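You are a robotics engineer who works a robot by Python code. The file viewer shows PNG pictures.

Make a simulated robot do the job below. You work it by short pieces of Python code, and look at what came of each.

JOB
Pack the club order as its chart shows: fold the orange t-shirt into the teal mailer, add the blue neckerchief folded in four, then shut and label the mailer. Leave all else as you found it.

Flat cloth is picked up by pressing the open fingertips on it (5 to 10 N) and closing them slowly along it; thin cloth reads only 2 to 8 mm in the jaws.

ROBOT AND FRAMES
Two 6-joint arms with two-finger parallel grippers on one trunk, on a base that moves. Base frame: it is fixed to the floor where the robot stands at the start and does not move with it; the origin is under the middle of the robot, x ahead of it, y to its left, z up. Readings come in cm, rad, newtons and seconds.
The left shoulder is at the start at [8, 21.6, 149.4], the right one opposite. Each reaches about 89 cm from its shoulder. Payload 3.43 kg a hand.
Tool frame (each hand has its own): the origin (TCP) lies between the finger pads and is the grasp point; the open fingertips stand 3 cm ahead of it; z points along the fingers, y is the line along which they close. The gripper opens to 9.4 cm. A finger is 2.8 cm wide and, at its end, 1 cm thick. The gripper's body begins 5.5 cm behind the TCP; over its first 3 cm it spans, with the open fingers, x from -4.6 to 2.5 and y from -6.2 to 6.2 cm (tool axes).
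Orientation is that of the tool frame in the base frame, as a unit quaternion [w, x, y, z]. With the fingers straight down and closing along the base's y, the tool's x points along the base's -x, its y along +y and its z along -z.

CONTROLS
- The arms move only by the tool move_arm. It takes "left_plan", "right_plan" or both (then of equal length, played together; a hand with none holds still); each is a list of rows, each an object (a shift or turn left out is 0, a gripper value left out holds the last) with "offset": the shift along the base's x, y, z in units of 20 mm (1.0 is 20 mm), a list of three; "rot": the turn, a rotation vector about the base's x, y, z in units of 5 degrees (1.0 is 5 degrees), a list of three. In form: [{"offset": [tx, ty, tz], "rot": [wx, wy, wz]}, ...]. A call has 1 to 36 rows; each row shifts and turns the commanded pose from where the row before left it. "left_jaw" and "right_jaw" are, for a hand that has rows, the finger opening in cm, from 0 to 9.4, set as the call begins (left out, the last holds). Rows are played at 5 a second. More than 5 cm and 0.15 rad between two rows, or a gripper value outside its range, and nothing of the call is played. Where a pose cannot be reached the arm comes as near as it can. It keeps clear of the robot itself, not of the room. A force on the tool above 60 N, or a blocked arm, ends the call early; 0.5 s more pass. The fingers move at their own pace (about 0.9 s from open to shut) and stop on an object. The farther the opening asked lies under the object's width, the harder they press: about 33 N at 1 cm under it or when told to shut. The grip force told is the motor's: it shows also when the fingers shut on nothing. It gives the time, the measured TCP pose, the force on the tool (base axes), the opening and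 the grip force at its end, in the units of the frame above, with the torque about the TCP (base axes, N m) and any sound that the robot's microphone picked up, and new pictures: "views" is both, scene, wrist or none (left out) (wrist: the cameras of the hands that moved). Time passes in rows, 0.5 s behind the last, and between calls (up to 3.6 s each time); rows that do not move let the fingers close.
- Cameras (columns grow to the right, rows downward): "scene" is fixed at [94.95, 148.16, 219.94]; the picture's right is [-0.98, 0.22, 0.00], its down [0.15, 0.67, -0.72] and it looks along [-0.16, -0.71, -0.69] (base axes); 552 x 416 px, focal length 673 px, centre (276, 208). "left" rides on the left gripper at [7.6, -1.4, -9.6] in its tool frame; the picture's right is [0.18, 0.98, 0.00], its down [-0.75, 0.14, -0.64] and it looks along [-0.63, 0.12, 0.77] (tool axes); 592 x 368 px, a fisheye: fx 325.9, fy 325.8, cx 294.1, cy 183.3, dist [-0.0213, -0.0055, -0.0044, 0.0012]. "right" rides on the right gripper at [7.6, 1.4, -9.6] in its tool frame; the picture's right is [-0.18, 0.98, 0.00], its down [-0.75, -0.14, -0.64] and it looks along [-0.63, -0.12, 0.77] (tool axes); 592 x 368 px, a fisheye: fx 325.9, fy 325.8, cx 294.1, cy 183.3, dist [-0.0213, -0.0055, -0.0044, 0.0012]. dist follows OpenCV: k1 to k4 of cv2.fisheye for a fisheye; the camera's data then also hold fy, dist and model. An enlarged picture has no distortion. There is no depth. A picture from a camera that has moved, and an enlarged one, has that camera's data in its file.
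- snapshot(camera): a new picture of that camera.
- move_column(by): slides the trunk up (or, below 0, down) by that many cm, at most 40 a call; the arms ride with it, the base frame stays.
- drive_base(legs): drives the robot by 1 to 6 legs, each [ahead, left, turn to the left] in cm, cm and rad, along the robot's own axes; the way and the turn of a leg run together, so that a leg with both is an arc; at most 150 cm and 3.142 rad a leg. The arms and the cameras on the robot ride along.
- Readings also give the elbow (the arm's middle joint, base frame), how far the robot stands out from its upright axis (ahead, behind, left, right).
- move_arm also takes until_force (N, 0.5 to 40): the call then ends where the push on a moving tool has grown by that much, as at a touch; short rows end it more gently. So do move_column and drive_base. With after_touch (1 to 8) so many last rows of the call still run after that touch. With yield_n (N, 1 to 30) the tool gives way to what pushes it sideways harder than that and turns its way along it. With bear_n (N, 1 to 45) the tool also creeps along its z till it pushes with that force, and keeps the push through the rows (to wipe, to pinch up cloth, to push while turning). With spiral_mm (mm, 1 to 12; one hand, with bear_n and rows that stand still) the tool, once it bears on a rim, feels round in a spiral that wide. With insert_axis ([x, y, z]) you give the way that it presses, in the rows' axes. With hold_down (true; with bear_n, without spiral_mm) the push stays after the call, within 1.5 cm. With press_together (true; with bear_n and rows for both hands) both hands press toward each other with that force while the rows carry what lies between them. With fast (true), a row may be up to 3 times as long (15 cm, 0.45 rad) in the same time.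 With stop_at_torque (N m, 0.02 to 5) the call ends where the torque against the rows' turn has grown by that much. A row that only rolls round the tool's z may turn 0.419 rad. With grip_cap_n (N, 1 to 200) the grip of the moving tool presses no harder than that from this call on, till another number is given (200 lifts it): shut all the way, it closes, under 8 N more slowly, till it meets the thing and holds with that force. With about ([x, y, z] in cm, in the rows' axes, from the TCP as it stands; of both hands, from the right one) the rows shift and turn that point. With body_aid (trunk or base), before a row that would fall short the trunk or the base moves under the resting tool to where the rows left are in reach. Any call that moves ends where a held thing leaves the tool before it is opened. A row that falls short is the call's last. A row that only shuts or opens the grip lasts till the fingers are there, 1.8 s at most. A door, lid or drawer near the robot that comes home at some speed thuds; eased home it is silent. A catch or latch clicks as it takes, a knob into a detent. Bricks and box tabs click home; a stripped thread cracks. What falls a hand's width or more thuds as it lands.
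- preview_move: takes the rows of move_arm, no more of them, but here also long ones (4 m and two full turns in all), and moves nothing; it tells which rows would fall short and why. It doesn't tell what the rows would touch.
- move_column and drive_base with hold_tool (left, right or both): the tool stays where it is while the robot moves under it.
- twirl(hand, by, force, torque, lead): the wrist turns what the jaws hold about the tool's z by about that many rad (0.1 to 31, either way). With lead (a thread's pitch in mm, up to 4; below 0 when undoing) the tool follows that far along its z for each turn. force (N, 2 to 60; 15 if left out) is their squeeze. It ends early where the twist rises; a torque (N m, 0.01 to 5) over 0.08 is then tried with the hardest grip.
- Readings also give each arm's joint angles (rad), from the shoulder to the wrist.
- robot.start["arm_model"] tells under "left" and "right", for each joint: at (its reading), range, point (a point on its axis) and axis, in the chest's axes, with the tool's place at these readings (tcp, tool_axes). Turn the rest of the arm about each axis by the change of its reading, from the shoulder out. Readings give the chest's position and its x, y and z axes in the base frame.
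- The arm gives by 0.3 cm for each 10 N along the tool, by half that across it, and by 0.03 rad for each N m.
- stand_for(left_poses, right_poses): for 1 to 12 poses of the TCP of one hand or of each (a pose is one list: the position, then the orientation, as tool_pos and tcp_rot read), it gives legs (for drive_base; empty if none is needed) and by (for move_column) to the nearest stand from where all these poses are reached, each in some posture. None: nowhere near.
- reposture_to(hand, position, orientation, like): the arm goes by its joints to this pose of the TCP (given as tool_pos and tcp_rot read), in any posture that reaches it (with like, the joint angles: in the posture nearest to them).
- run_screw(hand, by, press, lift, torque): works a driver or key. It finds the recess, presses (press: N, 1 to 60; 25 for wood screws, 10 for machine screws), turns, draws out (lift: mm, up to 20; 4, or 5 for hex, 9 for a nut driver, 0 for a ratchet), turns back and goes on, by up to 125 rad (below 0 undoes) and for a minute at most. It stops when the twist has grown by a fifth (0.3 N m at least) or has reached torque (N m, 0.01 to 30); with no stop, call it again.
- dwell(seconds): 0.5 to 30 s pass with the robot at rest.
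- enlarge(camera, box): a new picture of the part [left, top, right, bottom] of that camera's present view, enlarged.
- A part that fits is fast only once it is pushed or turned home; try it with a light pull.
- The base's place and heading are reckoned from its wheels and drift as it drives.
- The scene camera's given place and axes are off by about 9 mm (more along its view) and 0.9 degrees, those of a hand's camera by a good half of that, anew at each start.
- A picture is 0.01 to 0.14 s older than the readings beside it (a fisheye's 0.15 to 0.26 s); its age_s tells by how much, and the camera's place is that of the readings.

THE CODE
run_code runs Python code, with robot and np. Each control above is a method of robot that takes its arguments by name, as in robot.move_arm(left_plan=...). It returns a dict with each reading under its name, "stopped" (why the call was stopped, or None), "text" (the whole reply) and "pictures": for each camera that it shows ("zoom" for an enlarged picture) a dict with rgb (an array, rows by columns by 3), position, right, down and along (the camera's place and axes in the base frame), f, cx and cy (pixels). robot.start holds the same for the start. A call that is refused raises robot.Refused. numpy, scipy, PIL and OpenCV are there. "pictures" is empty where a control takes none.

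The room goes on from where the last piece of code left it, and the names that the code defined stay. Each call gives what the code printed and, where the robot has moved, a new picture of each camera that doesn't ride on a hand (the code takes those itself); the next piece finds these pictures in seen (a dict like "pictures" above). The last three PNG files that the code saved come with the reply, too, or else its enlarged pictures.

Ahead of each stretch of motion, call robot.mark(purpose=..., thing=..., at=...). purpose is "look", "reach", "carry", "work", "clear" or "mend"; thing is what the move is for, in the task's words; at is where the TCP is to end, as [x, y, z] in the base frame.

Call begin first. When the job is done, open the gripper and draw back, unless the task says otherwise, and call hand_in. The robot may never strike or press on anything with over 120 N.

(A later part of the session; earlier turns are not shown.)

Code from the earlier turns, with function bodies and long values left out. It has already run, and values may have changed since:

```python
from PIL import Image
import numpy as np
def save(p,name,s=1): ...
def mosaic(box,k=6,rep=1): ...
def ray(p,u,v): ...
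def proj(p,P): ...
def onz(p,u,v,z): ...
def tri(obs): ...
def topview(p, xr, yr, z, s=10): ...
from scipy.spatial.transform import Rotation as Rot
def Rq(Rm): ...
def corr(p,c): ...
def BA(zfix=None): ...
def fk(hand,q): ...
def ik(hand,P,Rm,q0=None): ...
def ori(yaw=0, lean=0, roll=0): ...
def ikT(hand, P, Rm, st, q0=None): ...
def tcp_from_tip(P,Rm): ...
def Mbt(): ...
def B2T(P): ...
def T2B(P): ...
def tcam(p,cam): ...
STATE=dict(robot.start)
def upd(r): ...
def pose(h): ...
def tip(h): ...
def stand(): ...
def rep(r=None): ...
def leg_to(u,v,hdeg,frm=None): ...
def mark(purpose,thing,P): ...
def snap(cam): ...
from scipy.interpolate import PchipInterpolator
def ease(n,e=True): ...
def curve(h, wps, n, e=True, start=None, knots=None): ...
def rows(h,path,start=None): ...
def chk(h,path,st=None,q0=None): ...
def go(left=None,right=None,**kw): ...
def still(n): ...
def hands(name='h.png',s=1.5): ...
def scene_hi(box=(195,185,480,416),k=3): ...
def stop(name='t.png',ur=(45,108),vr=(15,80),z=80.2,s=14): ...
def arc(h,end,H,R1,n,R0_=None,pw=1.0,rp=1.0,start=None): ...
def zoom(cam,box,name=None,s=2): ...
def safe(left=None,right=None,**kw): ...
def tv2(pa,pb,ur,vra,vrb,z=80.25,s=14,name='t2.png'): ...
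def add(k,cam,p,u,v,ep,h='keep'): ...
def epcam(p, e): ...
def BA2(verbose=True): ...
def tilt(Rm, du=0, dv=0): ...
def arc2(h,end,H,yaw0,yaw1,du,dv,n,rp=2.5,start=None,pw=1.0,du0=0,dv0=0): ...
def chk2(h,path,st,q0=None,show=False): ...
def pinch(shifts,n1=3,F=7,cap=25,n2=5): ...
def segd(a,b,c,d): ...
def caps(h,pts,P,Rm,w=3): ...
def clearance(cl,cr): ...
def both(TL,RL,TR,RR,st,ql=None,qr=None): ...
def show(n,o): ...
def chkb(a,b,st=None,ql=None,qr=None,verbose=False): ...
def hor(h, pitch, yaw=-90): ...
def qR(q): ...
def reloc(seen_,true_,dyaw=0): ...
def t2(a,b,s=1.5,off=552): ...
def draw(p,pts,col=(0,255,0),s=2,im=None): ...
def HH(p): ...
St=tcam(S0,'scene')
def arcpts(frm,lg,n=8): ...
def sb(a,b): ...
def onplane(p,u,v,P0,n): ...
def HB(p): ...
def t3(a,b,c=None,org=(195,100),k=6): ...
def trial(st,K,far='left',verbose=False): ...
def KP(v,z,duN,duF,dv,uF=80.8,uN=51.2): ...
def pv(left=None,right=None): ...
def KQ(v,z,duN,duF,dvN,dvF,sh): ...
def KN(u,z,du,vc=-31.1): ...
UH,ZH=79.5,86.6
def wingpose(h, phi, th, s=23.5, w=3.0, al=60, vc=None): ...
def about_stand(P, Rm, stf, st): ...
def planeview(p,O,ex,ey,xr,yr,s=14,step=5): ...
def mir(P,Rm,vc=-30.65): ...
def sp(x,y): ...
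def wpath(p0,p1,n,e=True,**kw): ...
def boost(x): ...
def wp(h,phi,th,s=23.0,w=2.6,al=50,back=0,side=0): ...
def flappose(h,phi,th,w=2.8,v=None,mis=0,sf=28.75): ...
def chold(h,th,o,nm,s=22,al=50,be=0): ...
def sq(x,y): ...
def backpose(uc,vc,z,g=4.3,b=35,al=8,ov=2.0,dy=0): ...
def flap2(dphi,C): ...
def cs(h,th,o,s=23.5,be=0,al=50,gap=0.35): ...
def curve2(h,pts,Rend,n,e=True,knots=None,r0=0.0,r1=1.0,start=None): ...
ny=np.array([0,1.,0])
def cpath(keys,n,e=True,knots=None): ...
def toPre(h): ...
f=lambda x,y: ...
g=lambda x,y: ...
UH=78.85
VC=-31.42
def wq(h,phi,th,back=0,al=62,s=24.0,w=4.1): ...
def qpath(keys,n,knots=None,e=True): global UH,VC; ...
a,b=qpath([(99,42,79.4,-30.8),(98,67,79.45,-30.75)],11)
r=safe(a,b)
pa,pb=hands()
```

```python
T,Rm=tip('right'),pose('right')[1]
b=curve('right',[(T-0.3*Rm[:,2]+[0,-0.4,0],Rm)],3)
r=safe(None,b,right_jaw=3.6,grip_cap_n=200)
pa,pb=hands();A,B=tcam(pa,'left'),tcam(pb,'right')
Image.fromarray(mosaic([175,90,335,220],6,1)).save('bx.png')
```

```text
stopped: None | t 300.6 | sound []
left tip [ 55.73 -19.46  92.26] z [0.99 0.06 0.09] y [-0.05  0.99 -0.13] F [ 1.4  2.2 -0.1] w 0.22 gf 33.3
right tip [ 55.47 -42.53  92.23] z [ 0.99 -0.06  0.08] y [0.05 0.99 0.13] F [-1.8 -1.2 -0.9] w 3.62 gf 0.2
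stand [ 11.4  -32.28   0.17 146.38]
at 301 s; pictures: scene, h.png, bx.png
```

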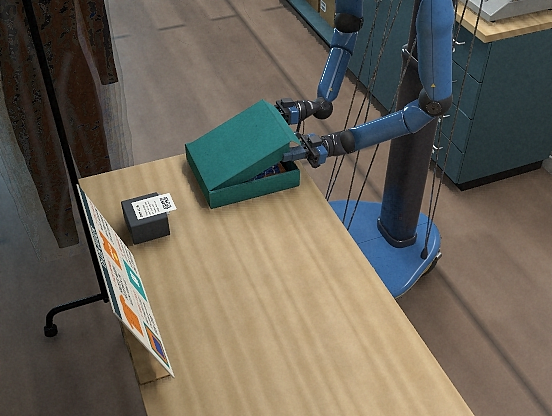

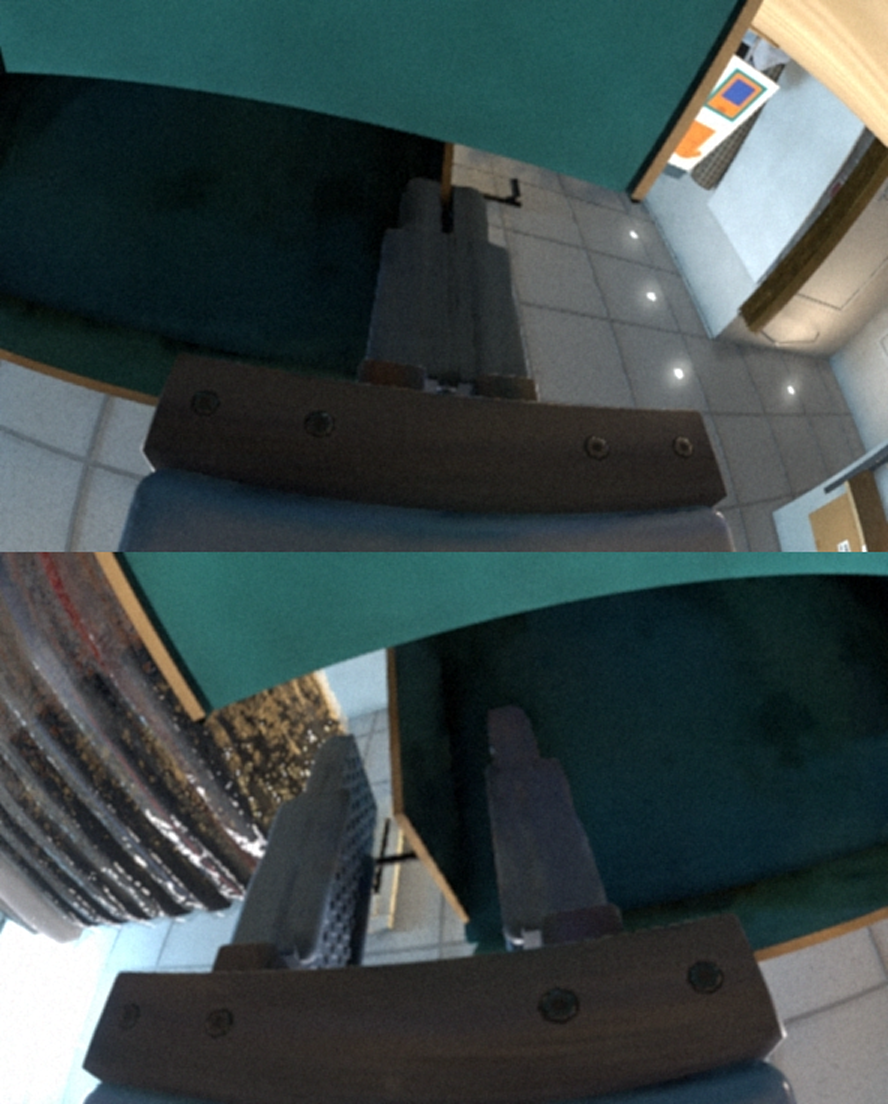

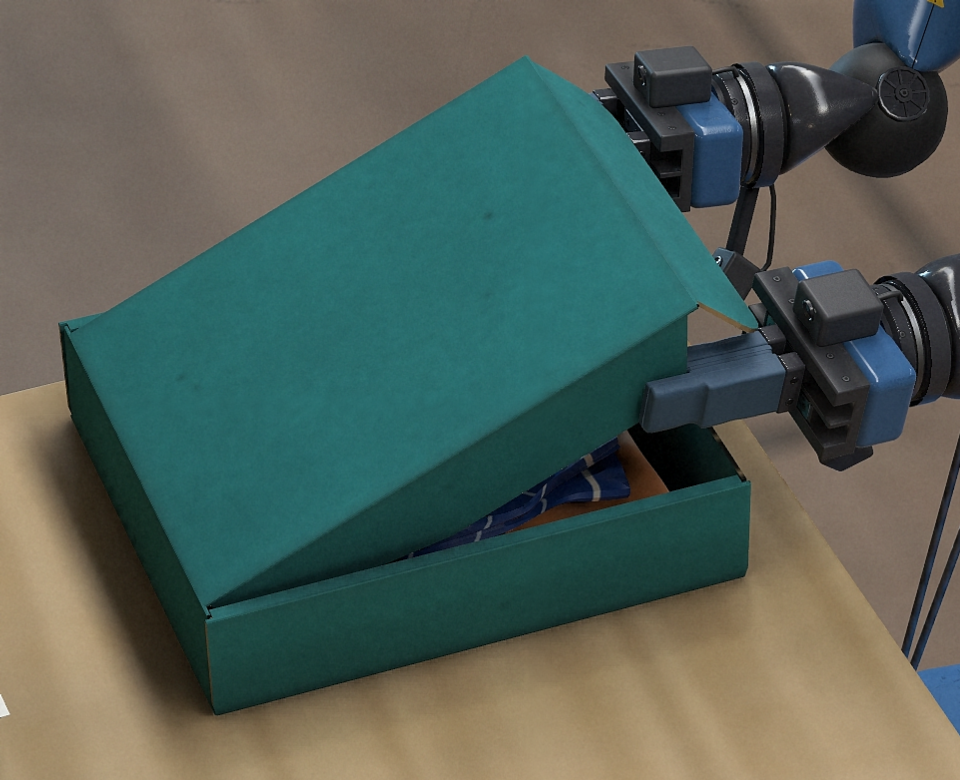

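```python
def sr(x,y): return (175+x/6,90+y/6)
for nm,p1,z in(('LB bot',(217,714),80),('LF bot',(746,575),80),('LF top',(750,482),86.6),('RB bot',(72,418),80),('LB top',(208,620),86.6),('RB top',(61,325),86.6)):
    print(nm,onz(St,*sr(*p1),z).round(2))
print('crease L',onplane(St,*sr(697,306),np.array([0,-18.9,0]),ny).round(2),'crease R',onplane(St,*sr(529,57),np.array([0,-42.7,0]),ny).round(2))
for p in((30,360),(100,388),(150,400)):print('flap edge',onplane(A,*f(*p),np.array([48.7,0,0]),np.array([1.,0,0])).round(2))
print('front corners',onplane(A,*f(636,202),np.array([50.1,0,0]),np.array([1.,0,0])).round(2),onplane(B,*g(198,720),np.array([50.1,0,0]),np.array([1.,0,0])).round(2))
UH=79.35;GF=4.6;GAM=60;VP=-33.0
RF=tilt(ori(90),-(90-GAM),0);yF=np.array([np.sin(np.radians(GAM)),0,np.cos(np.radians(GAM))])
def Cc(th): return np.array([UH-28.8*np.sin(np.radians(th)),VP,ZH+28.8*np.cos(np.radians(th))])
def fh(th,ul,gap=0.0):
    # lower fingertip ul along u from the crease; upper fingertip 'gap' above the lid's top
    uu=ul+GF*yF[0];zu=0.15/np.sin(np.radians(th))-uu/np.tan(np.radians(th))+gap
    return Cc(th)+np.array([uu,0,zu])-GF/2*yF,RF
def hinge_press(lean=20,vc=-28.5,a=1.5,th=68,up=0):
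    Rm=ori(0,lean);P=np.array([UH-a*np.sin(np.radians(th)),vc,ZH+0.16+a*np.cos(np.radians(th))+up])
    return P-1.3*Rm[:,0],Rm
print(fh(67,-3.1)[0],hinge_press()[0],hinge_press()[1][:,0])
L=(tip('left'),pose('left')[1]);ql=STATE['left_joint angles'];qr=STATE['right_joint angles']
for nm,L_,R_ in(('now',L,fh(67,-3.1,0.3)),('stop',hinge_press(),fh(68,-3)),('stop25',hinge_press(25),fh(68,-3)),('in',hinge_press(),fh(72,-0.35)),('down',hinge_press(),fh(82,-0.1)),('shut',hinge_press(),fh(90,-1.5))):
    o=both(*L_,*R_,stand(),None,None);show(nm,o)
```

```text
LB bot [ 79.49 -17.91  80.  ]
LF bot [ 50.2  -17.76  80.  ]
LF top [ 50.27 -17.48  86.6 ]
RB bot [ 79.49 -43.92  80.  ]
LB top [ 79.58 -17.68  86.6 ]
RB top [ 79.55 -43.71  86.6 ]
crease L [ 52.83 -18.9   97.67] crease R [ 52.6  -42.7   97.73]
flap edge [ 48.7  -30.52  94.  ]
flap edge [ 48.7  -28.21  94.32]
flap edge [ 48.7  -26.67  94.2 ]
front corners [ 50.1  -17.81  86.51] [ 50.1  -44.    86.46]
[ 51.73131865 -33.          96.49089501] [ 79.18082463 -28.5         87.76653608] [-0.93969262  0.         -0.34202014]
now L e0.0 m0.83 [-0.67 -0.32  1.31  0.95  0.96 -0.62] R e0.0 m0.48 [-0.79 -0.15  2.07 -0.36 -1.53 -0.83] clear 6.9 body fing
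stop L e0.0 m0.73 [-0.33  0.63  0.76 -0.13 -1.06  0.37] R e0.0 m0.50 [-0.79 -0.16  2.05 -0.37 -1.51 -0.82] clear 4.0 upper fore
stop25 L e0.0 m0.84 [-0.35  0.55  0.87 -0.17 -1.02  0.4 ] R e0.0 m0.50 [-0.79 -0.16  2.05 -0.37 -1.51 -0.82] clear 2.8 elb motor
in L e0.0 m0.73 [-0.33  0.63  0.76 -0.13 -1.06  0.37] R e0.0 m0.59 [-0.75 -0.13  1.94 -0.35 -1.41 -0.84] clear 3.6 elb fore
down L e0.0 m0.73 [-0.33  0.63  0.76 -0.13 -1.06  0.37] R e0.0 m0.71 [-0.77 -0.16  1.82 -0.37 -1.29 -0.77] clear 5.2 elb fore
shut L e0.0 m0.73 [-0.33  0.63  0.76 -0.13 -1.06  0.37] R e0.0 m0.80 [-0.81 -0.18  1.74 -0.4  -1.21 -0.68] clear 7.6 elb fore
at 301 s; pictures: none, as the robot has not moved
```

```python
UH=79.33
E=fh(67.3,-3.4,0.15);P=tip('right')
b=curve2('right',[P+[-5.5,-0.3,-0.3],(45.3,-42,94),(46.3,-37.5,99),E[0]+[-1.6,-0.3,3.0],E[0]],E[1],24,r0=0.2,r1=0.9)
aa=[(tip('left'),pose('left')[1])]*len(b);chkb(aa,b);chk('right',b)
for T,Rm in b[2::2]:
    F_=[T+sy*2.3*Rm[:,1]+sx*1.4*Rm[:,0] for sy in(-1,1) for sx in(-1,1)];print([tuple(float(x) for x in p.round(1)) for p in F_],'cam',(T+Rm@np.array([8.5,1.4,-13.7])).round(0))
print(pv(None,b)[:300])
```

```text
errL 0.00 errR 0.00 mL 0.48 mR 0.29 clear 6.7 body fing elbz 110
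right n 24 maxerr 0.00 minmargin 0.29 min elbow z 110 maxstep 1.9 cm 0.157 rad
[(53.3, -45.2, 93.1), (53.5, -44.8, 90.3), (53.5, -40.6, 93.7), (53.8, -40.3, 90.9)] cam [ 41. -39.  83.]
[(51.3, -45.3, 93.0), (51.6, -44.9, 90.3), (51.6, -40.7, 93.6), (51.8, -40.4, 90.9)] cam [ 39. -39.  83.]
[(49.1, -45.2, 93.3), (49.3, -45.0, 90.5), (49.2, -40.6, 93.5), (49.3, -40.4, 90.7)] cam [ 36. -41.  83.]
[(46.6, -44.4, 94.8), (46.4, -44.9, 92.0), (46.0, -39.9, 94.0), (45.8, -40.4, 91.3)] cam [ 32. -44.  86.]
[(46.2, -43.1, 96.8), (45.7, -44.2, 94.3), (44.9, -39.0, 95.1), (44.4, -40.2, 92.6)] cam [ 31. -47.  90.]
[(47.0, -40.5, 99.5), (46.4, -42.3, 97.4), (44.9, -37.1, 97.1), (44.3, -38.9, 95.1)] cam [ 31. -47.  96.]
[(48.0, -37.5, 101.1), (47.4, -39.9, 99.6), (45.2, -35.1, 98.4), (44.6, -37.4, 96.9)] cam [ 33. -47. 102.]
[(49.7, -34.5, 101.2), (49.3, -37.1, 100.4), (46.3, -33.1, 98.5), (45.9, -35.7, 97.6)] cam [ 37. -45. 106.]
[(51.5, -32.2, 101.0), (51.3, -35.0, 100.7), (47.7, -31.8, 98.5), (47.5, -34.6, 98.2)] cam [ 40. -42. 109.]
[(52.5, -31.7, 100.0), (52.5, -34.5, 100.0), (48.5, -31.7, 97.7), (48.5, -34.5, 97.7)] cam [ 42. -42. 110.]
[(53.1, -31.6, 98.4), (53.1, -34.4, 98.4), (49.2, -31.6, 96.1), (49.2, -34.4, 96.1)] cam [ 43. -42. 108.]
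right hand would fall short: row 8, 9, 10, 11, 12, 13 (row 8: the arm would meet the robot's body; short by 1.2 cm and 0.105 rad; another posture of the arm reaches the last pose; with body_aid the robot looks for a place from which the rows are in reach)
at 301 s; pictures: scene
```

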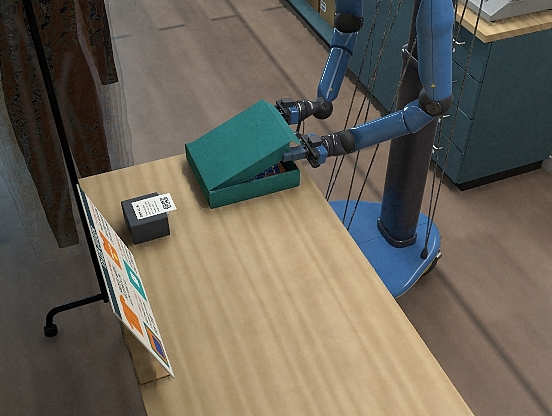

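```python
b=curve2('right',[(52.0,-42.8,91.9),(51.0,-47.8,92.2),(50.8,-49.5,96.5),(51,-44,101.8),(51,-35,100.3),E[0]],E[1],26,r0=0.17,r1=0.9)
aa=[(tip('left'),pose('left')[1])]*len(b);chkb(aa,b);chk('right',b)
for T,Rm in b[2::2]:
    F_=[T+sy*3.4*Rm[:,1]+sx*1.4*Rm[:,0] for sy in(-1,1) for sx in(-1,1)];print([tuple(float(x) for x in p.round(1)) for p in F_],'cam',(T+Rm@np.array([8.5,1.4,-13.7])).round(0))
print(pv(None,b)[:300])
```

```text
errL 0.00 errR 9.54 mL 0.48 mR 0.00 clear 6.7 body fing elbz 110
right n 26 maxerr 9.54 minmargin 0.00 min elbow z 110 maxstep 2.3 cm 0.139 rad
[(52.5, -46.2, 92.9), (52.8, -45.8, 90.1), (52.9, -39.5, 93.8), (53.2, -39.1, 91.0)] cam [ 40. -39.  83.]
[(51.4, -46.8, 92.8), (51.7, -46.5, 90.1), (51.8, -40.1, 93.7), (52.0, -39.7, 91.0)] cam [ 39. -40.  83.]
[(51.1, -50.0, 93.3), (51.2, -49.8, 90.5), (51.1, -43.2, 93.6), (51.2, -43.1, 90.8)] cam [ 38. -45.  83.]
[(51.3, -51.8, 95.1), (51.2, -52.2, 92.4), (50.6, -45.1, 94.2), (50.5, -45.5, 91.4)] cam [ 37. -50.  86.]
[(51.8, -52.1, 99.2), (51.4, -53.1, 96.6), (50.2, -45.9, 97.0), (49.8, -46.9, 94.5)] cam [ 36. -54.  92.]
[(52.5, -49.4, 102.7), (52.0, -51.0, 100.4), (49.8, -44.0, 99.5), (49.3, -45.6, 97.3)] cam [ 36. -54.  98.]
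[(53.1, -45.3, 104.6), (52.6, -47.4, 102.8), (49.4, -41.1, 100.8), (48.9, -43.2, 99.0)] cam [ 37. -53. 103.]
[(53.5, -41.2, 104.3), (53.0, -43.7, 103.0), (49.0, -38.3, 100.2), (48.5, -40.8, 99.0)] cam [ 39. -50. 106.]
[(53.8, -37.0, 103.4), (53.5, -39.7, 102.7), (48.5, -35.4, 99.4), (48.2, -38.1, 98.8)] cam [ 40. -47. 109.]
[(53.9, -34.0, 102.3), (53.8, -36.8, 102.1), (48.2, -33.6, 98.7), (48.1, -36.3, 98.5)] cam [ 42. -44. 111.]
[(54.1, -32.5, 100.7), (54.1, -35.3, 100.7), (48.2, -32.5, 97.3), (48.2, -35.3, 97.3)] cam [ 43. -42. 110.]
[(54.2, -31.8, 98.9), (54.2, -34.6, 98.9), (48.3, -31.8, 95.5), (48.3, -34.6, 95.5)] cam [ 43. -42. 108.]
right hand would fall short: row 11, 14, 15, 16, 17, 18, 19, 20, 21, 22, 24 (row 11: joint 4 at its end (1 is at the shoulder); short by 1.9 cm and 0.14 rad; another posture of the arm reaches the last pose; with body_aid the robot looks for a place from which the rows are in reach)
at 301 s; pictures: scene
```

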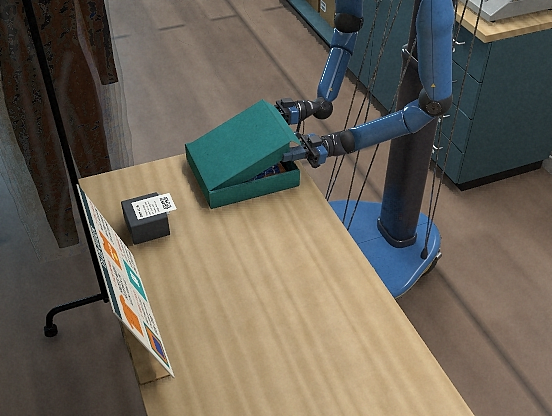

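```python
def ypr(yaw,pitch,roll): return Rot.from_euler('ZYX',[yaw,pitch,roll],degrees=True).as_matrix()@ori(0,90)
def to_ypr(Rm): return Rot.from_matrix(Rm@ori(0,90).T).as_euler('ZYX',degrees=True).round(1)
print(to_ypr(pose('right')[1]),to_ypr(E[1]),STATE['right_joint angles'],STATE['left_joint angles'])
W=[((52.2,-42.8,91.9),ypr(-5,-4,5)),((51.3,-47.8,92.3),ypr(-15,5,-5)),((51,-49,96.5),ypr(-16,28,-25)),((51,-44,101.6),ypr(-10,47,-55)),((51,-35.5,100.3),ypr(-2,58,-83)),E]
b=curve('right',W,26)
aa=[(tip('left'),pose('left')[1])]*len(b);chkb(aa,b);o=chk('right',b);print([np.round(x[0][4],1) for x in o])
for T,Rm in b[2::2]:
    F_=[T+sy*3.4*Rm[:,1]+sx*1.4*Rm[:,0] for sy in(-1,1) for sx in(-1,1)];print([tuple(float(x) for x in p.round(1)) for p in F_],'cam',(T+Rm@np.array([8.5,1.4,-13.7])).round(0))
print(pv(None,b)[:300])
```

```text
[-3.7 -4.9  7.5] [  0.  60. -90.] [-0.791, -0.288, 0.0, 1.286, -2.08, -1.049, 2.447] [-0.679, -0.319, 0.0, 1.307, -2.189, -0.967, 2.519]
errL 0.00 errR 0.00 mL 0.48 mR 0.25 clear 6.7 body fing elbz 110
right n 26 maxerr 0.00 minmargin 0.25 min elbow z 110 maxstep 1.8 cm 0.149 rad
[np.float64(-2.0), np.float64(-2.0), np.float64(-2.0), np.float64(-1.9), np.float64(-1.8), np.float64(-1.7), np.float64(-1.7), np.float64(-1.5), np.float64(-1.4), np.float64(-1.2), np.float64(-1.0), np.float64(-0.9), np.float64(-0.7), np.float64(-0.6), np.float64(-0.6), np.float64(-0.5), np.float64(-0.5), np.float64(-0.5), np.float64(-0.4), np.float64(-0.4), np.float64(-0.4), np.float64(-0.4), np.float64(-0.4), np.float64(-0.4), np.float64(-0.4), np.float64(-0.4)]
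[(51.9, -46.3, 93.0), (52.1, -46.0, 90.2), (52.4, -39.5, 93.6), (52.6, -39.3, 90.8)] cam [ 39. -40.  83.]
[(51.1, -48.2, 93.3), (51.1, -48.1, 90.5), (52.2, -41.4, 93.4), (52.2, -41.4, 90.6)] cam [ 38. -41.  84.]
[(50.6, -51.0, 94.0), (50.3, -51.2, 91.2), (52.3, -44.4, 93.4), (52.0, -44.6, 90.6)] cam [ 38. -43.  85.]
[(51.0, -51.7, 96.3), (50.0, -52.2, 93.7), (52.1, -45.2, 94.6), (51.2, -45.7, 92.0)] cam [ 36. -46.  90.]
[(51.7, -51.6, 99.3), (50.2, -52.5, 97.2), (51.8, -45.4, 96.7), (50.3, -46.3, 94.5)] cam [ 35. -47.  96.]
[(52.5, -49.5, 102.2), (50.9, -51.0, 100.5), (51.1, -43.8, 98.8), (49.5, -45.2, 97.0)] cam [ 35. -48. 102.]
[(53.3, -46.1, 104.0), (51.7, -48.1, 102.8), (50.3, -41.3, 100.2), (48.7, -43.2, 99.0)] cam [ 36. -48. 107.]
[(53.7, -42.6, 103.9), (52.4, -45.0, 103.0), (49.6, -38.9, 100.0), (48.3, -41.2, 99.1)] cam [ 37. -47. 109.]
[(54.0, -38.7, 103.3), (53.0, -41.3, 102.8), (49.0, -36.2, 99.5), (48.0, -38.8, 98.9)] cam [ 39. -46. 110.]
[(54.0, -35.5, 102.5), (53.5, -38.2, 102.2), (48.5, -34.1, 98.8), (48.0, -36.8, 98.6)] cam [ 41. -44. 110.]
[(54.1, -33.3, 101.1), (53.9, -36.1, 101.0), (48.3, -32.7, 97.6), (48.1, -35.5, 97.5)] cam [ 42. -43. 110.]
[(54.2, -32.0, 99.1), (54.2, -34.8, 99.0), (48.4, -31.9, 95.6), (48.3, -34.7, 95.6)] cam [ 43. -42. 108.]
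every row is in reach
at 301 s; pictures: scene
```

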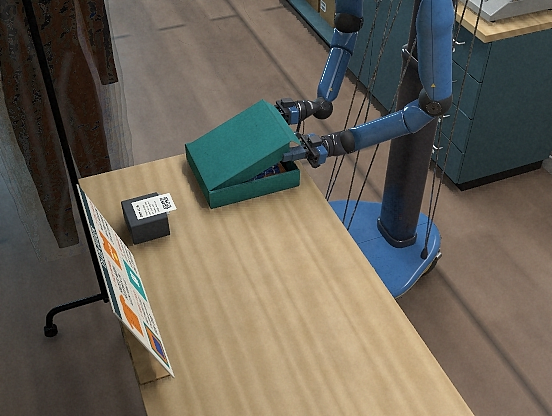

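```python
W[1]=((51.2,-47.8,92.0),ypr(-15,4,-5))
b=curve('right',W,28);chk('right',b)
mark('reach','front flap of the teal mailer',E[0]-3*E[1][:,2])
r=safe(None,b,right_jaw=GF)
pa,pb=hands();A,B=tcam(pa,'left'),tcam(pb,'right')
Image.fromarray(mosaic([175,70,335,220],6,1)).save('bx.png')
```

```text
right n 28 maxerr 0.00 minmargin 0.25 min elbow z 110 maxstep 1.8 cm 0.137 rad
stopped: None | t 306.4 | sound []
left tip [ 55.73 -19.44  92.26] z [0.99 0.07 0.09] y [-0.06  0.99 -0.13] F [ 0.7  2.2 -0.1] w 0.22 gf 32.6
right tip [ 51.34 -33.01  96.63] z [ 0.5   0.   -0.86] y [-0.86 -0.   -0.5 ] F [-0.3 -0.1  0.6] w 4.62 gf 0.2
stand [ 11.4  -32.28   0.17 146.38]
at 307 s; pictures: scene, h.png, bx.png
```

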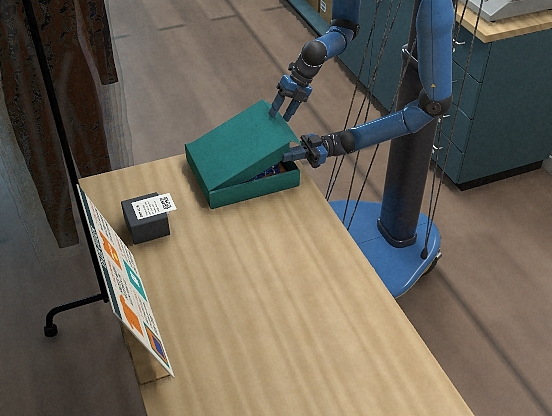

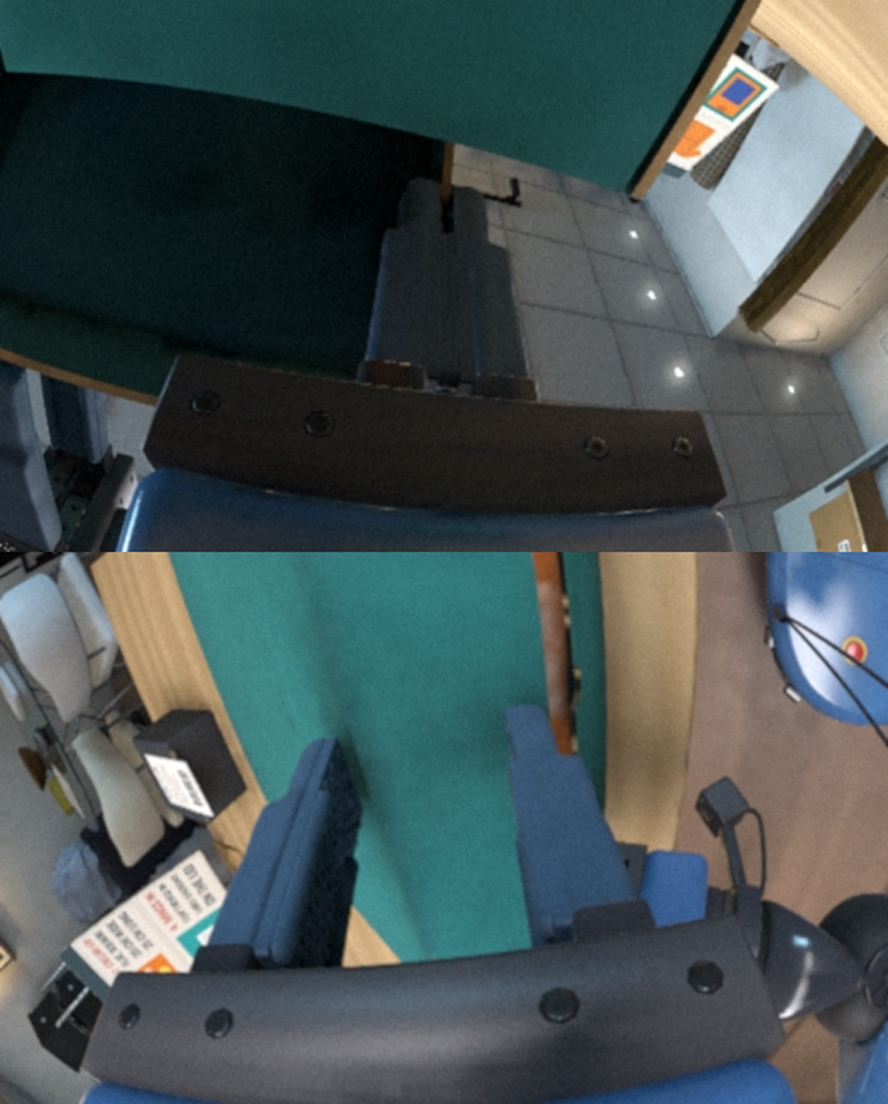

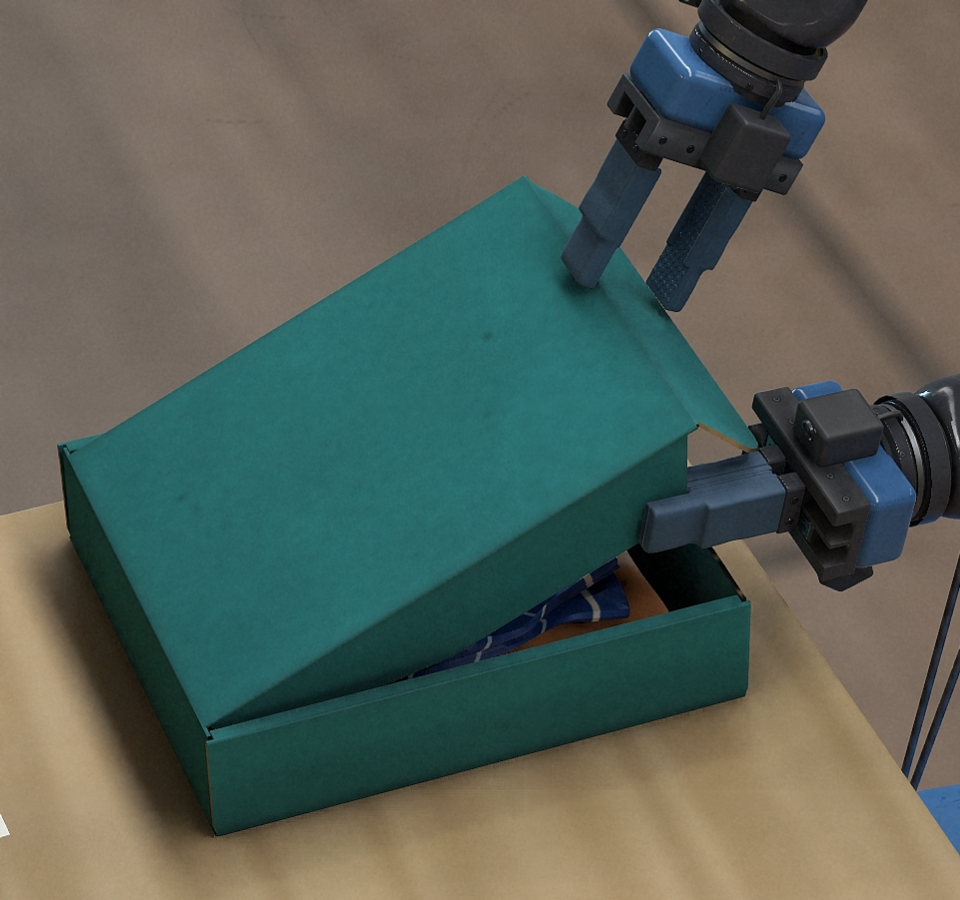

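```python
EH=hinge_press(vc=-27.5,a=1.4,up=0.7)
WL=[((52.2,-18.8,91.9),ypr(5,-4,-5)),((51.2,-13.8,92.0),ypr(15,4,0)),((53,-11.5,97.0),ypr(15,28,0)),((64,-13.5,99.5),ypr(8,52,0)),((75.5,-23,94.5),ypr(2,67,0)),EH]
a=curve('left',WL,28)
bb=[(tip('right'),pose('right')[1])]*len(a);chkb(a,bb);o=chk('left',a)
def lidz(u,th=67.3): return ZH+0.16+(UH-u)/np.tan(np.radians(th))
for T,Rm in a[2::2]:
    F_=[T+sy*3.2*Rm[:,1]+sx*1.4*Rm[:,0] for sy in(-1,) for sx in(-1,1)];cm=T+Rm@np.array([10.6,-1.4,-13.9]);print([tuple(float(x) for x in p.round(1)) for p in F_],'lid %.1f'%lidz(F_[1][0]),'cam',cm.round(0),'lid %.0f'%lidz(cm[0]))
print(pv(a)[:300])
```

```text
errL 0.00 errR 0.00 mL 0.41 mR 0.49 clear 4.3 elb motor elbz 110
left n 28 maxerr 0.00 minmargin 0.41 min elbow z 110 maxstep 2.8 cm 0.119 rad
[(52.4, -21.9, 93.6), (52.7, -22.2, 90.8)] lid 97.9 cam [ 39. -22.  81.] lid 103
[(52.0, -19.7, 93.5), (52.0, -19.8, 90.7)] lid 98.2 cam [ 38. -21.  81.] lid 104
[(52.2, -16.6, 93.5), (51.9, -16.7, 90.7)] lid 98.2 cam [ 37. -19.  83.] lid 104
[(53.2, -14.9, 96.2), (52.4, -15.2, 93.6)] lid 98.0 cam [ 36. -18.  89.] lid 105
[(55.1, -14.5, 98.6), (53.8, -14.8, 96.2)] lid 97.5 cam [ 37. -17.  95.] lid 104
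[(59.2, -15.1, 99.8), (57.5, -15.4, 97.6)] lid 95.9 cam [ 41. -17. 100.] lid 103
[(64.2, -16.1, 100.4), (62.2, -16.5, 98.5)] lid 93.9 cam [ 46. -17. 103.] lid 101
[(68.3, -17.9, 99.9), (66.0, -18.2, 98.3)] lid 92.3 cam [ 50. -18. 105.] lid 99
[(72.1, -21.1, 98.4), (69.7, -21.3, 97.0)] lid 90.8 cam [ 55. -21. 104.] lid 97
[(75.2, -24.4, 96.4), (72.7, -24.5, 95.2)] lid 89.5 cam [ 58. -23. 104.] lid 96
[(77.6, -26.9, 94.4), (75.0, -27.0, 93.3)] lid 88.6 cam [ 61. -26. 103.] lid 94
[(79.2, -28.8, 91.9), (76.6, -28.9, 90.9)] lid 87.9 cam [ 63. -27. 100.] lid 94
[(80.2, -30.2, 89.7), (77.6, -30.2, 88.7)] lid 87.5 cam [ 64. -28.  99.] lid 93
every row is in reach
at 307 s; pictures: scene
```

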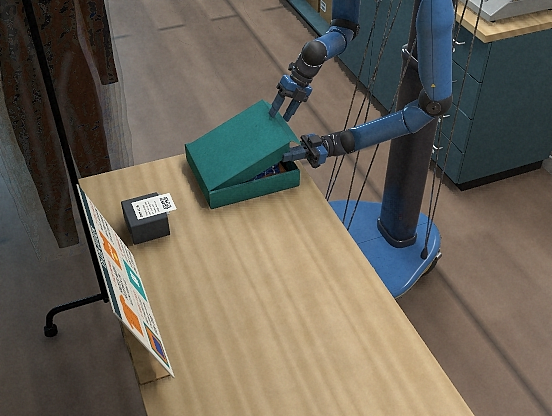

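```python
mark('clear','left wing of the teal mailer',(49,-14,92))
r=upd(robot.move_arm(left_plan=still(2),left_jaw=4.2,grip_cap_n=200));rep(r)
pa,pb=hands();A,B=tcam(pa,'left'),tcam(pb,'right')
Image.fromarray(mosaic([175,70,335,220],6,1)).save('bx.png')
```

```text
stopped: None | t 307.8 | sound []
left tip [ 55.74 -19.45  92.33] z [0.99 0.07 0.09] y [-0.05  0.99 -0.13] F [ 1.1  2.3 -0.3] w 4.22 gf 0.1
right tip [ 51.34 -32.99  96.63] z [ 0.5   0.   -0.86] y [-0.86 -0.   -0.5 ] F [-0.1  0.7  0. ] w 4.62 gf 0.6
stand [ 11.41 -32.28   0.17 146.38]
at 308 s; pictures: scene, h.png, bx.png
```

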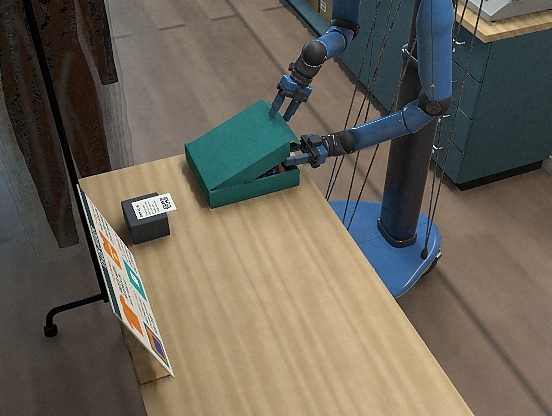

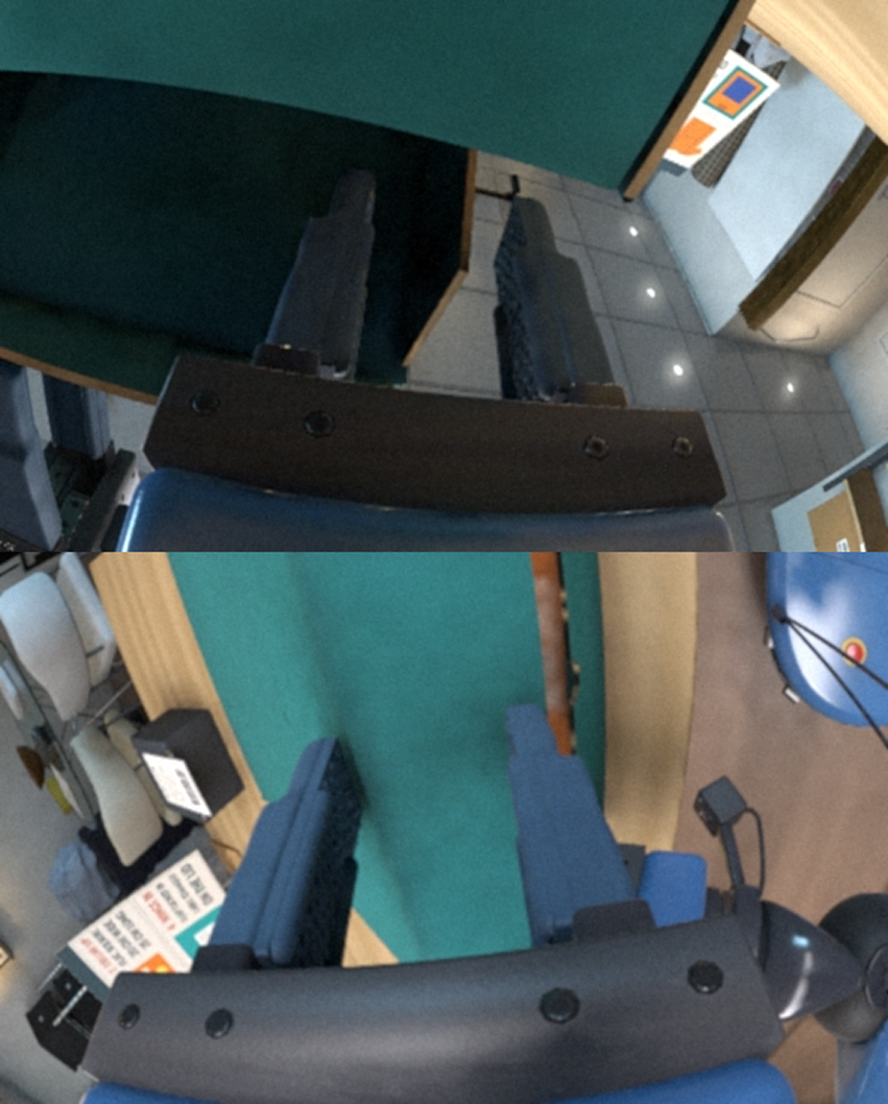

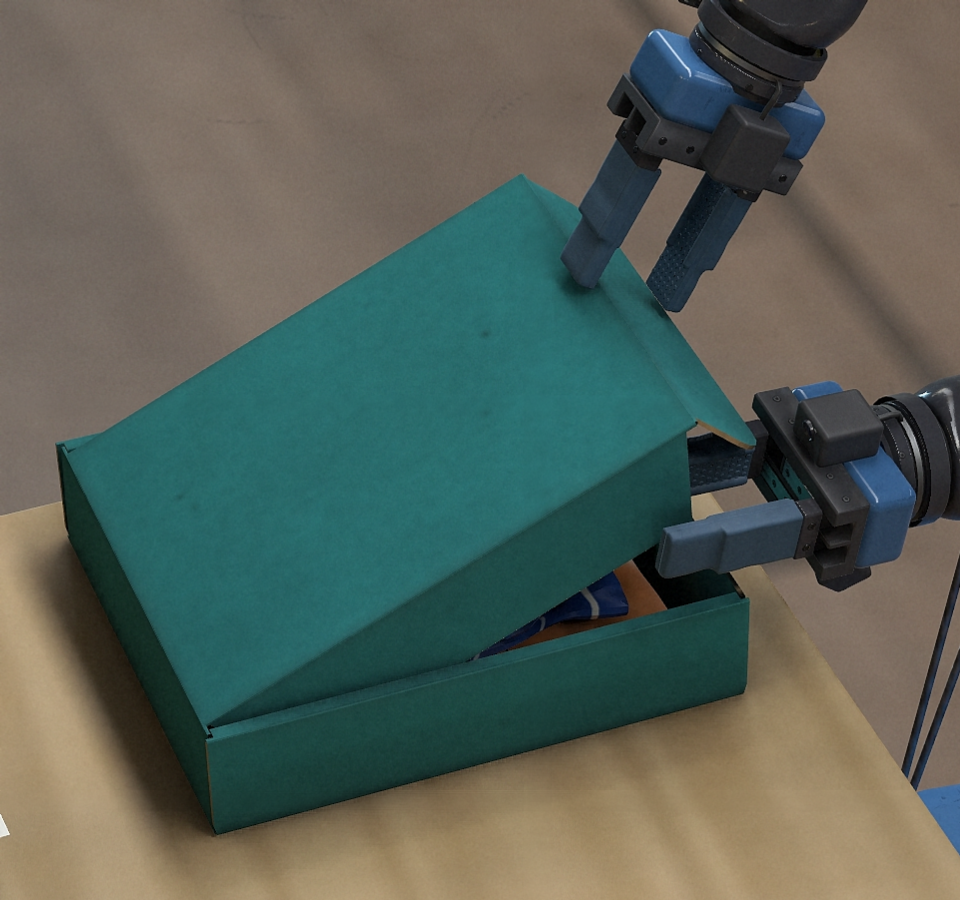

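```python
a=curve('left',WL,26);chk('left',a)
mark('reach','teal mailer',EH[0]-3*EH[1][:,2])
r=safe(a,None)
pa,pb=hands();A,B=tcam(pa,'left'),tcam(pb,'right')
Image.fromarray(mosaic([175,70,335,220],6,1)).save('bx.png')
```

```text
left n 26 maxerr 0.00 minmargin 0.41 min elbow z 110 maxstep 3.0 cm 0.127 rad
stopped: None | t 313.6 | sound []
left tip [ 79.3  -27.46  88.33] z [ 0.34 -0.   -0.94] y [-0.  1. -0.] F [0.8 1.7 0.6] w 4.22 gf 0.1
right tip [ 51.36 -33.02  96.63] z [ 0.5   0.   -0.86] y [-0.86 -0.   -0.5 ] F [-0.2  0.2  0.5] w 4.62 gf 0.3
stand [ 11.41 -32.28   0.17 146.38]
at 314 s; pictures: scene, h.png, bx.png
```

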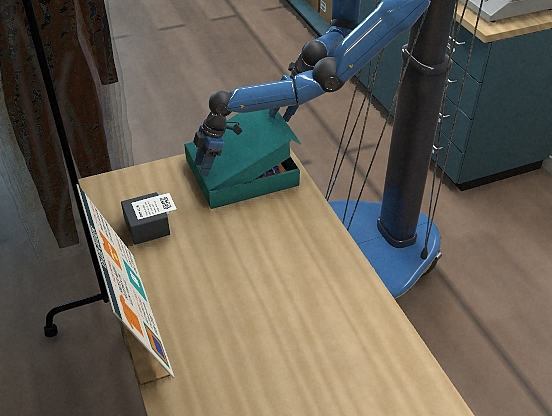

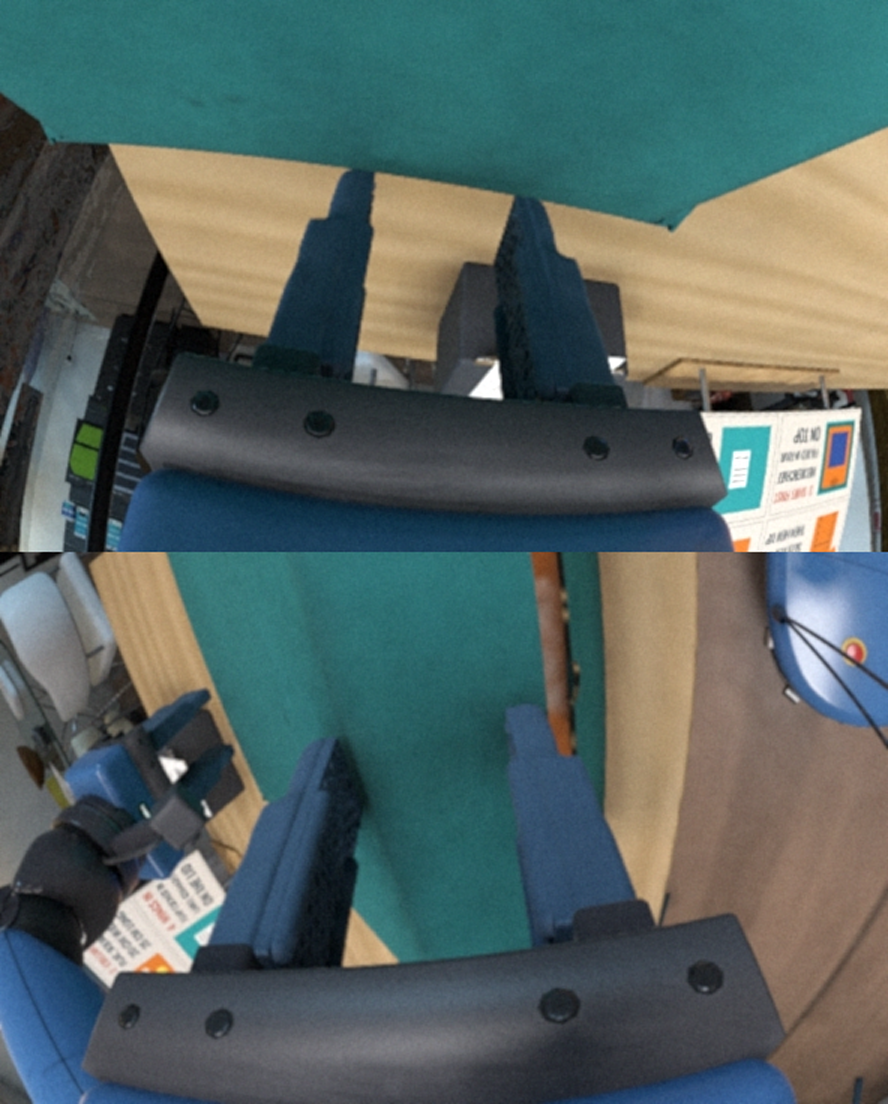

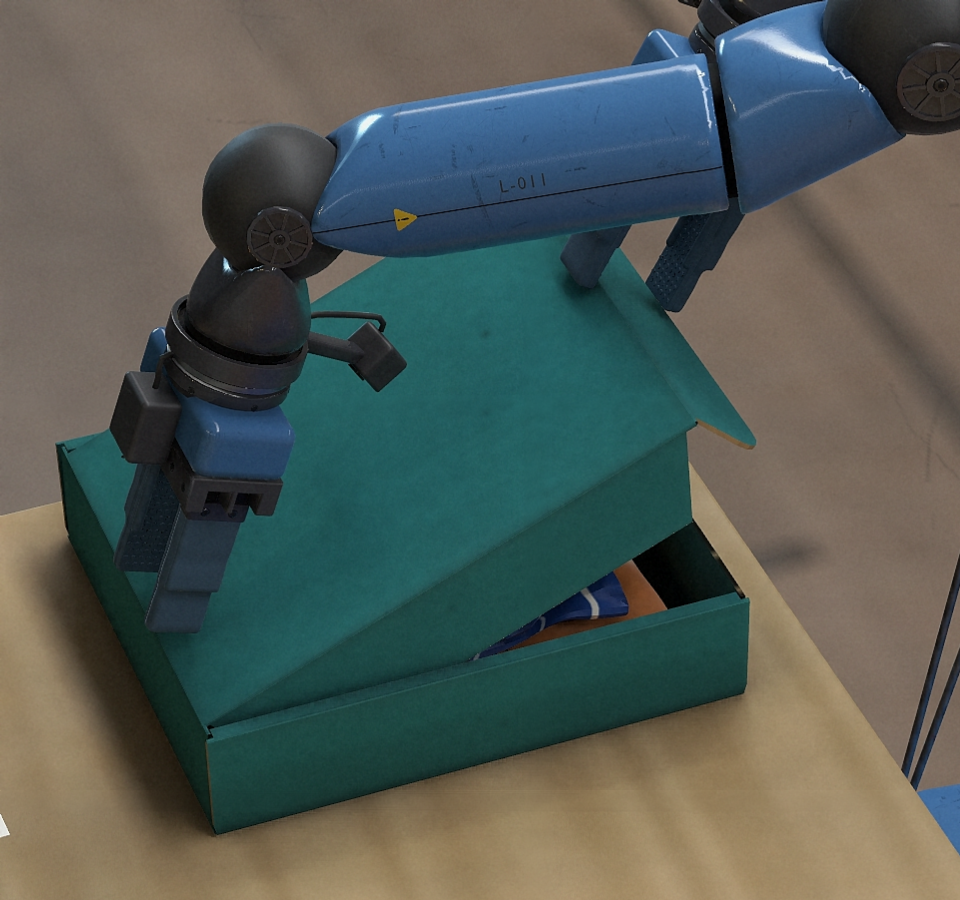

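```python
mark('work','teal mailer',EH[0]-3*EH[1][:,2]-[0,0,0.7])
r=upd(robot.move_arm(left_plan=still(3),bear_n=12,hold_down=True));rep(r);print(r['text'][-400:])
pa,pb=hands();A,B=tcam(pa,'left'),tcam(pb,'right')
Image.fromarray(mosaic([175,70,335,220],6,1)).save('bx.png')
```

```text
stopped: None | t 314.5 | sound []
left tip [ 79.67 -27.44  87.6 ] z [ 0.34  0.   -0.94] y [-0.  1. -0.] F [-0.3  1.6  6.2] w 4.22 gf 0.1
right tip [ 51.25 -33.    96.67] z [ 0.5   0.   -0.86] y [-0.86 -0.   -0.5 ] F [ 0.1 -0.4 -0.7] w 4.62 gf 0.4
stand [ 11.4  -32.28   0.17 146.39]
-0.798, -0.171, 0.0, 2.075, -0.368, -1.52, -0.826]
right_elbow: [27.6, -49.6, 110.1]
left joints allow a turn about the tool's z of: [3.316, -2.618]
trunk travel left (down, up): [-79.6, 4.4]
robot x, y, heading: [17.31, -27.76, 0.173]
stands out: [70.0, 39.0, 38.0, 35.0]
chest position: [17.21, -27.73, 146.39]
chest axes: [[0.9847, 0.1741, 0.0011], [-0.1741, 0.9847, 0.0], [-0.0011, -0.0002, 1.0]]
at 315 s; pictures: scene, h.png, bx.png
```

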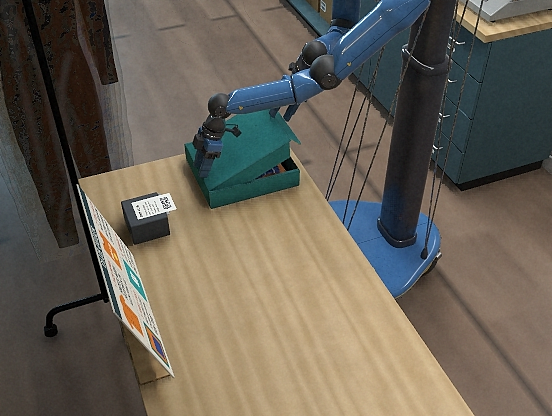

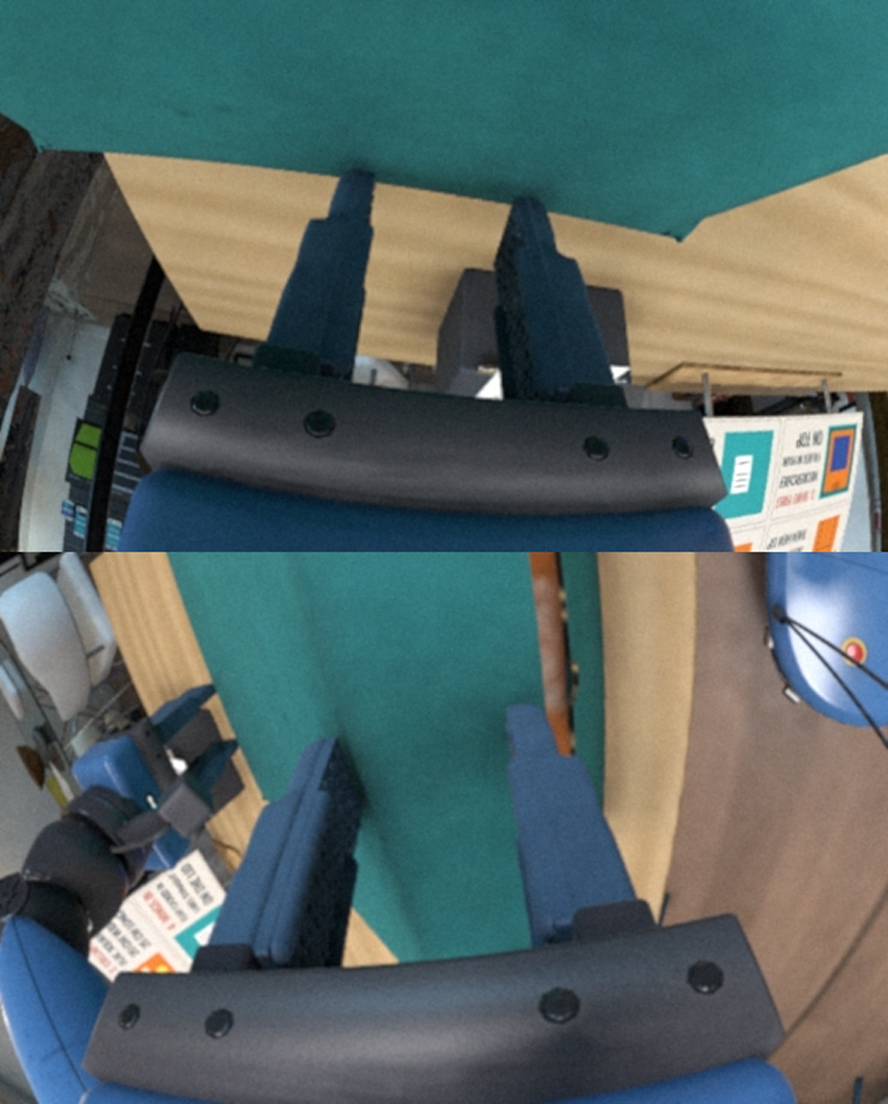

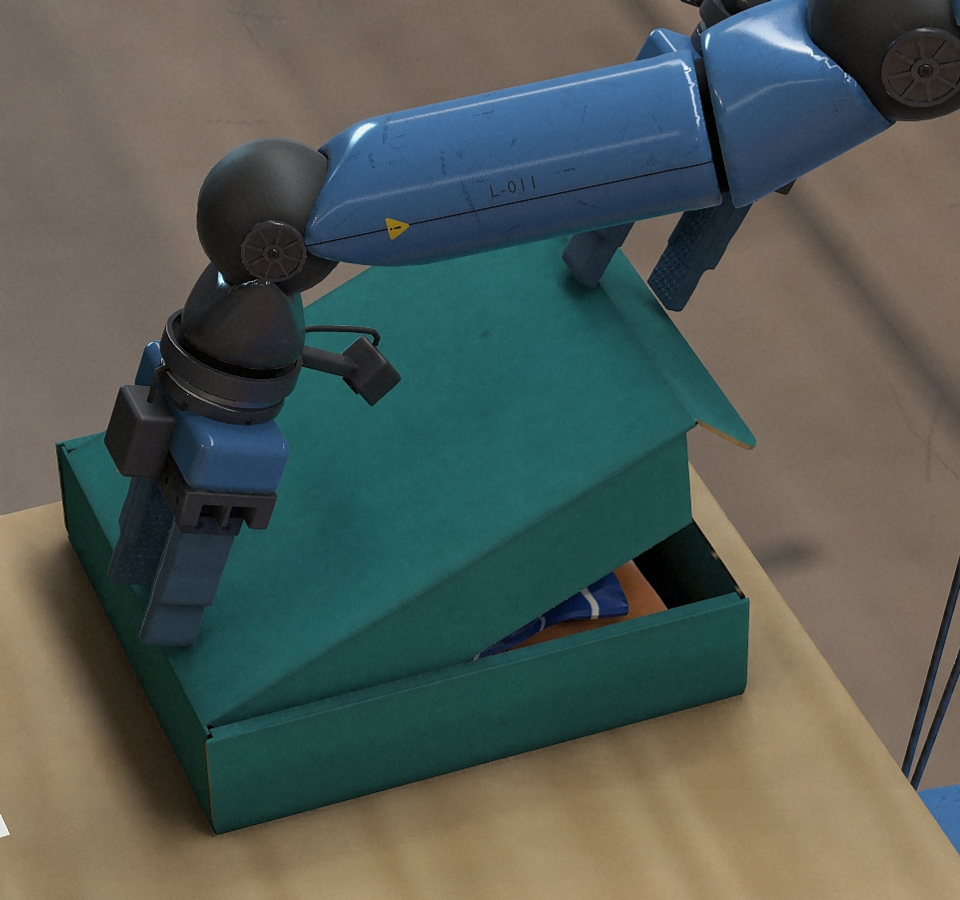

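```python
W=[fh(69,-2.9,0),fh(70.5,-1.7,0),fh(72,-0.35,0)]
b=curve('right',W,9)
mark('work','front flap of the teal mailer',fh(82,-0.1)[0]-3*RF[:,2])
r=safe(None,b)
pa,pb=hands();A,B=tcam(pa,'left'),tcam(pb,'right')
Image.fromarray(mosaic([175,70,335,220],6,1)).save('bx.png')
```

```text
stopped: None | t 317.2 | sound []
left tip [ 79.96 -27.54  87.46] z [ 0.34  0.   -0.94] y [-0.  1.  0.] F [-1.7  1.6 10.9] w 4.19 gf 0.1
right tip [ 53.43 -33.01  93.37] z [ 0.5   0.   -0.87] y [-0.87 -0.   -0.5 ] F [-4.3  0.4  0.6] w 4.59 gf 0.6
stand [ 11.41 -32.28   0.17 146.38]
at 317 s; pictures: scene, h.png, bx.png
```

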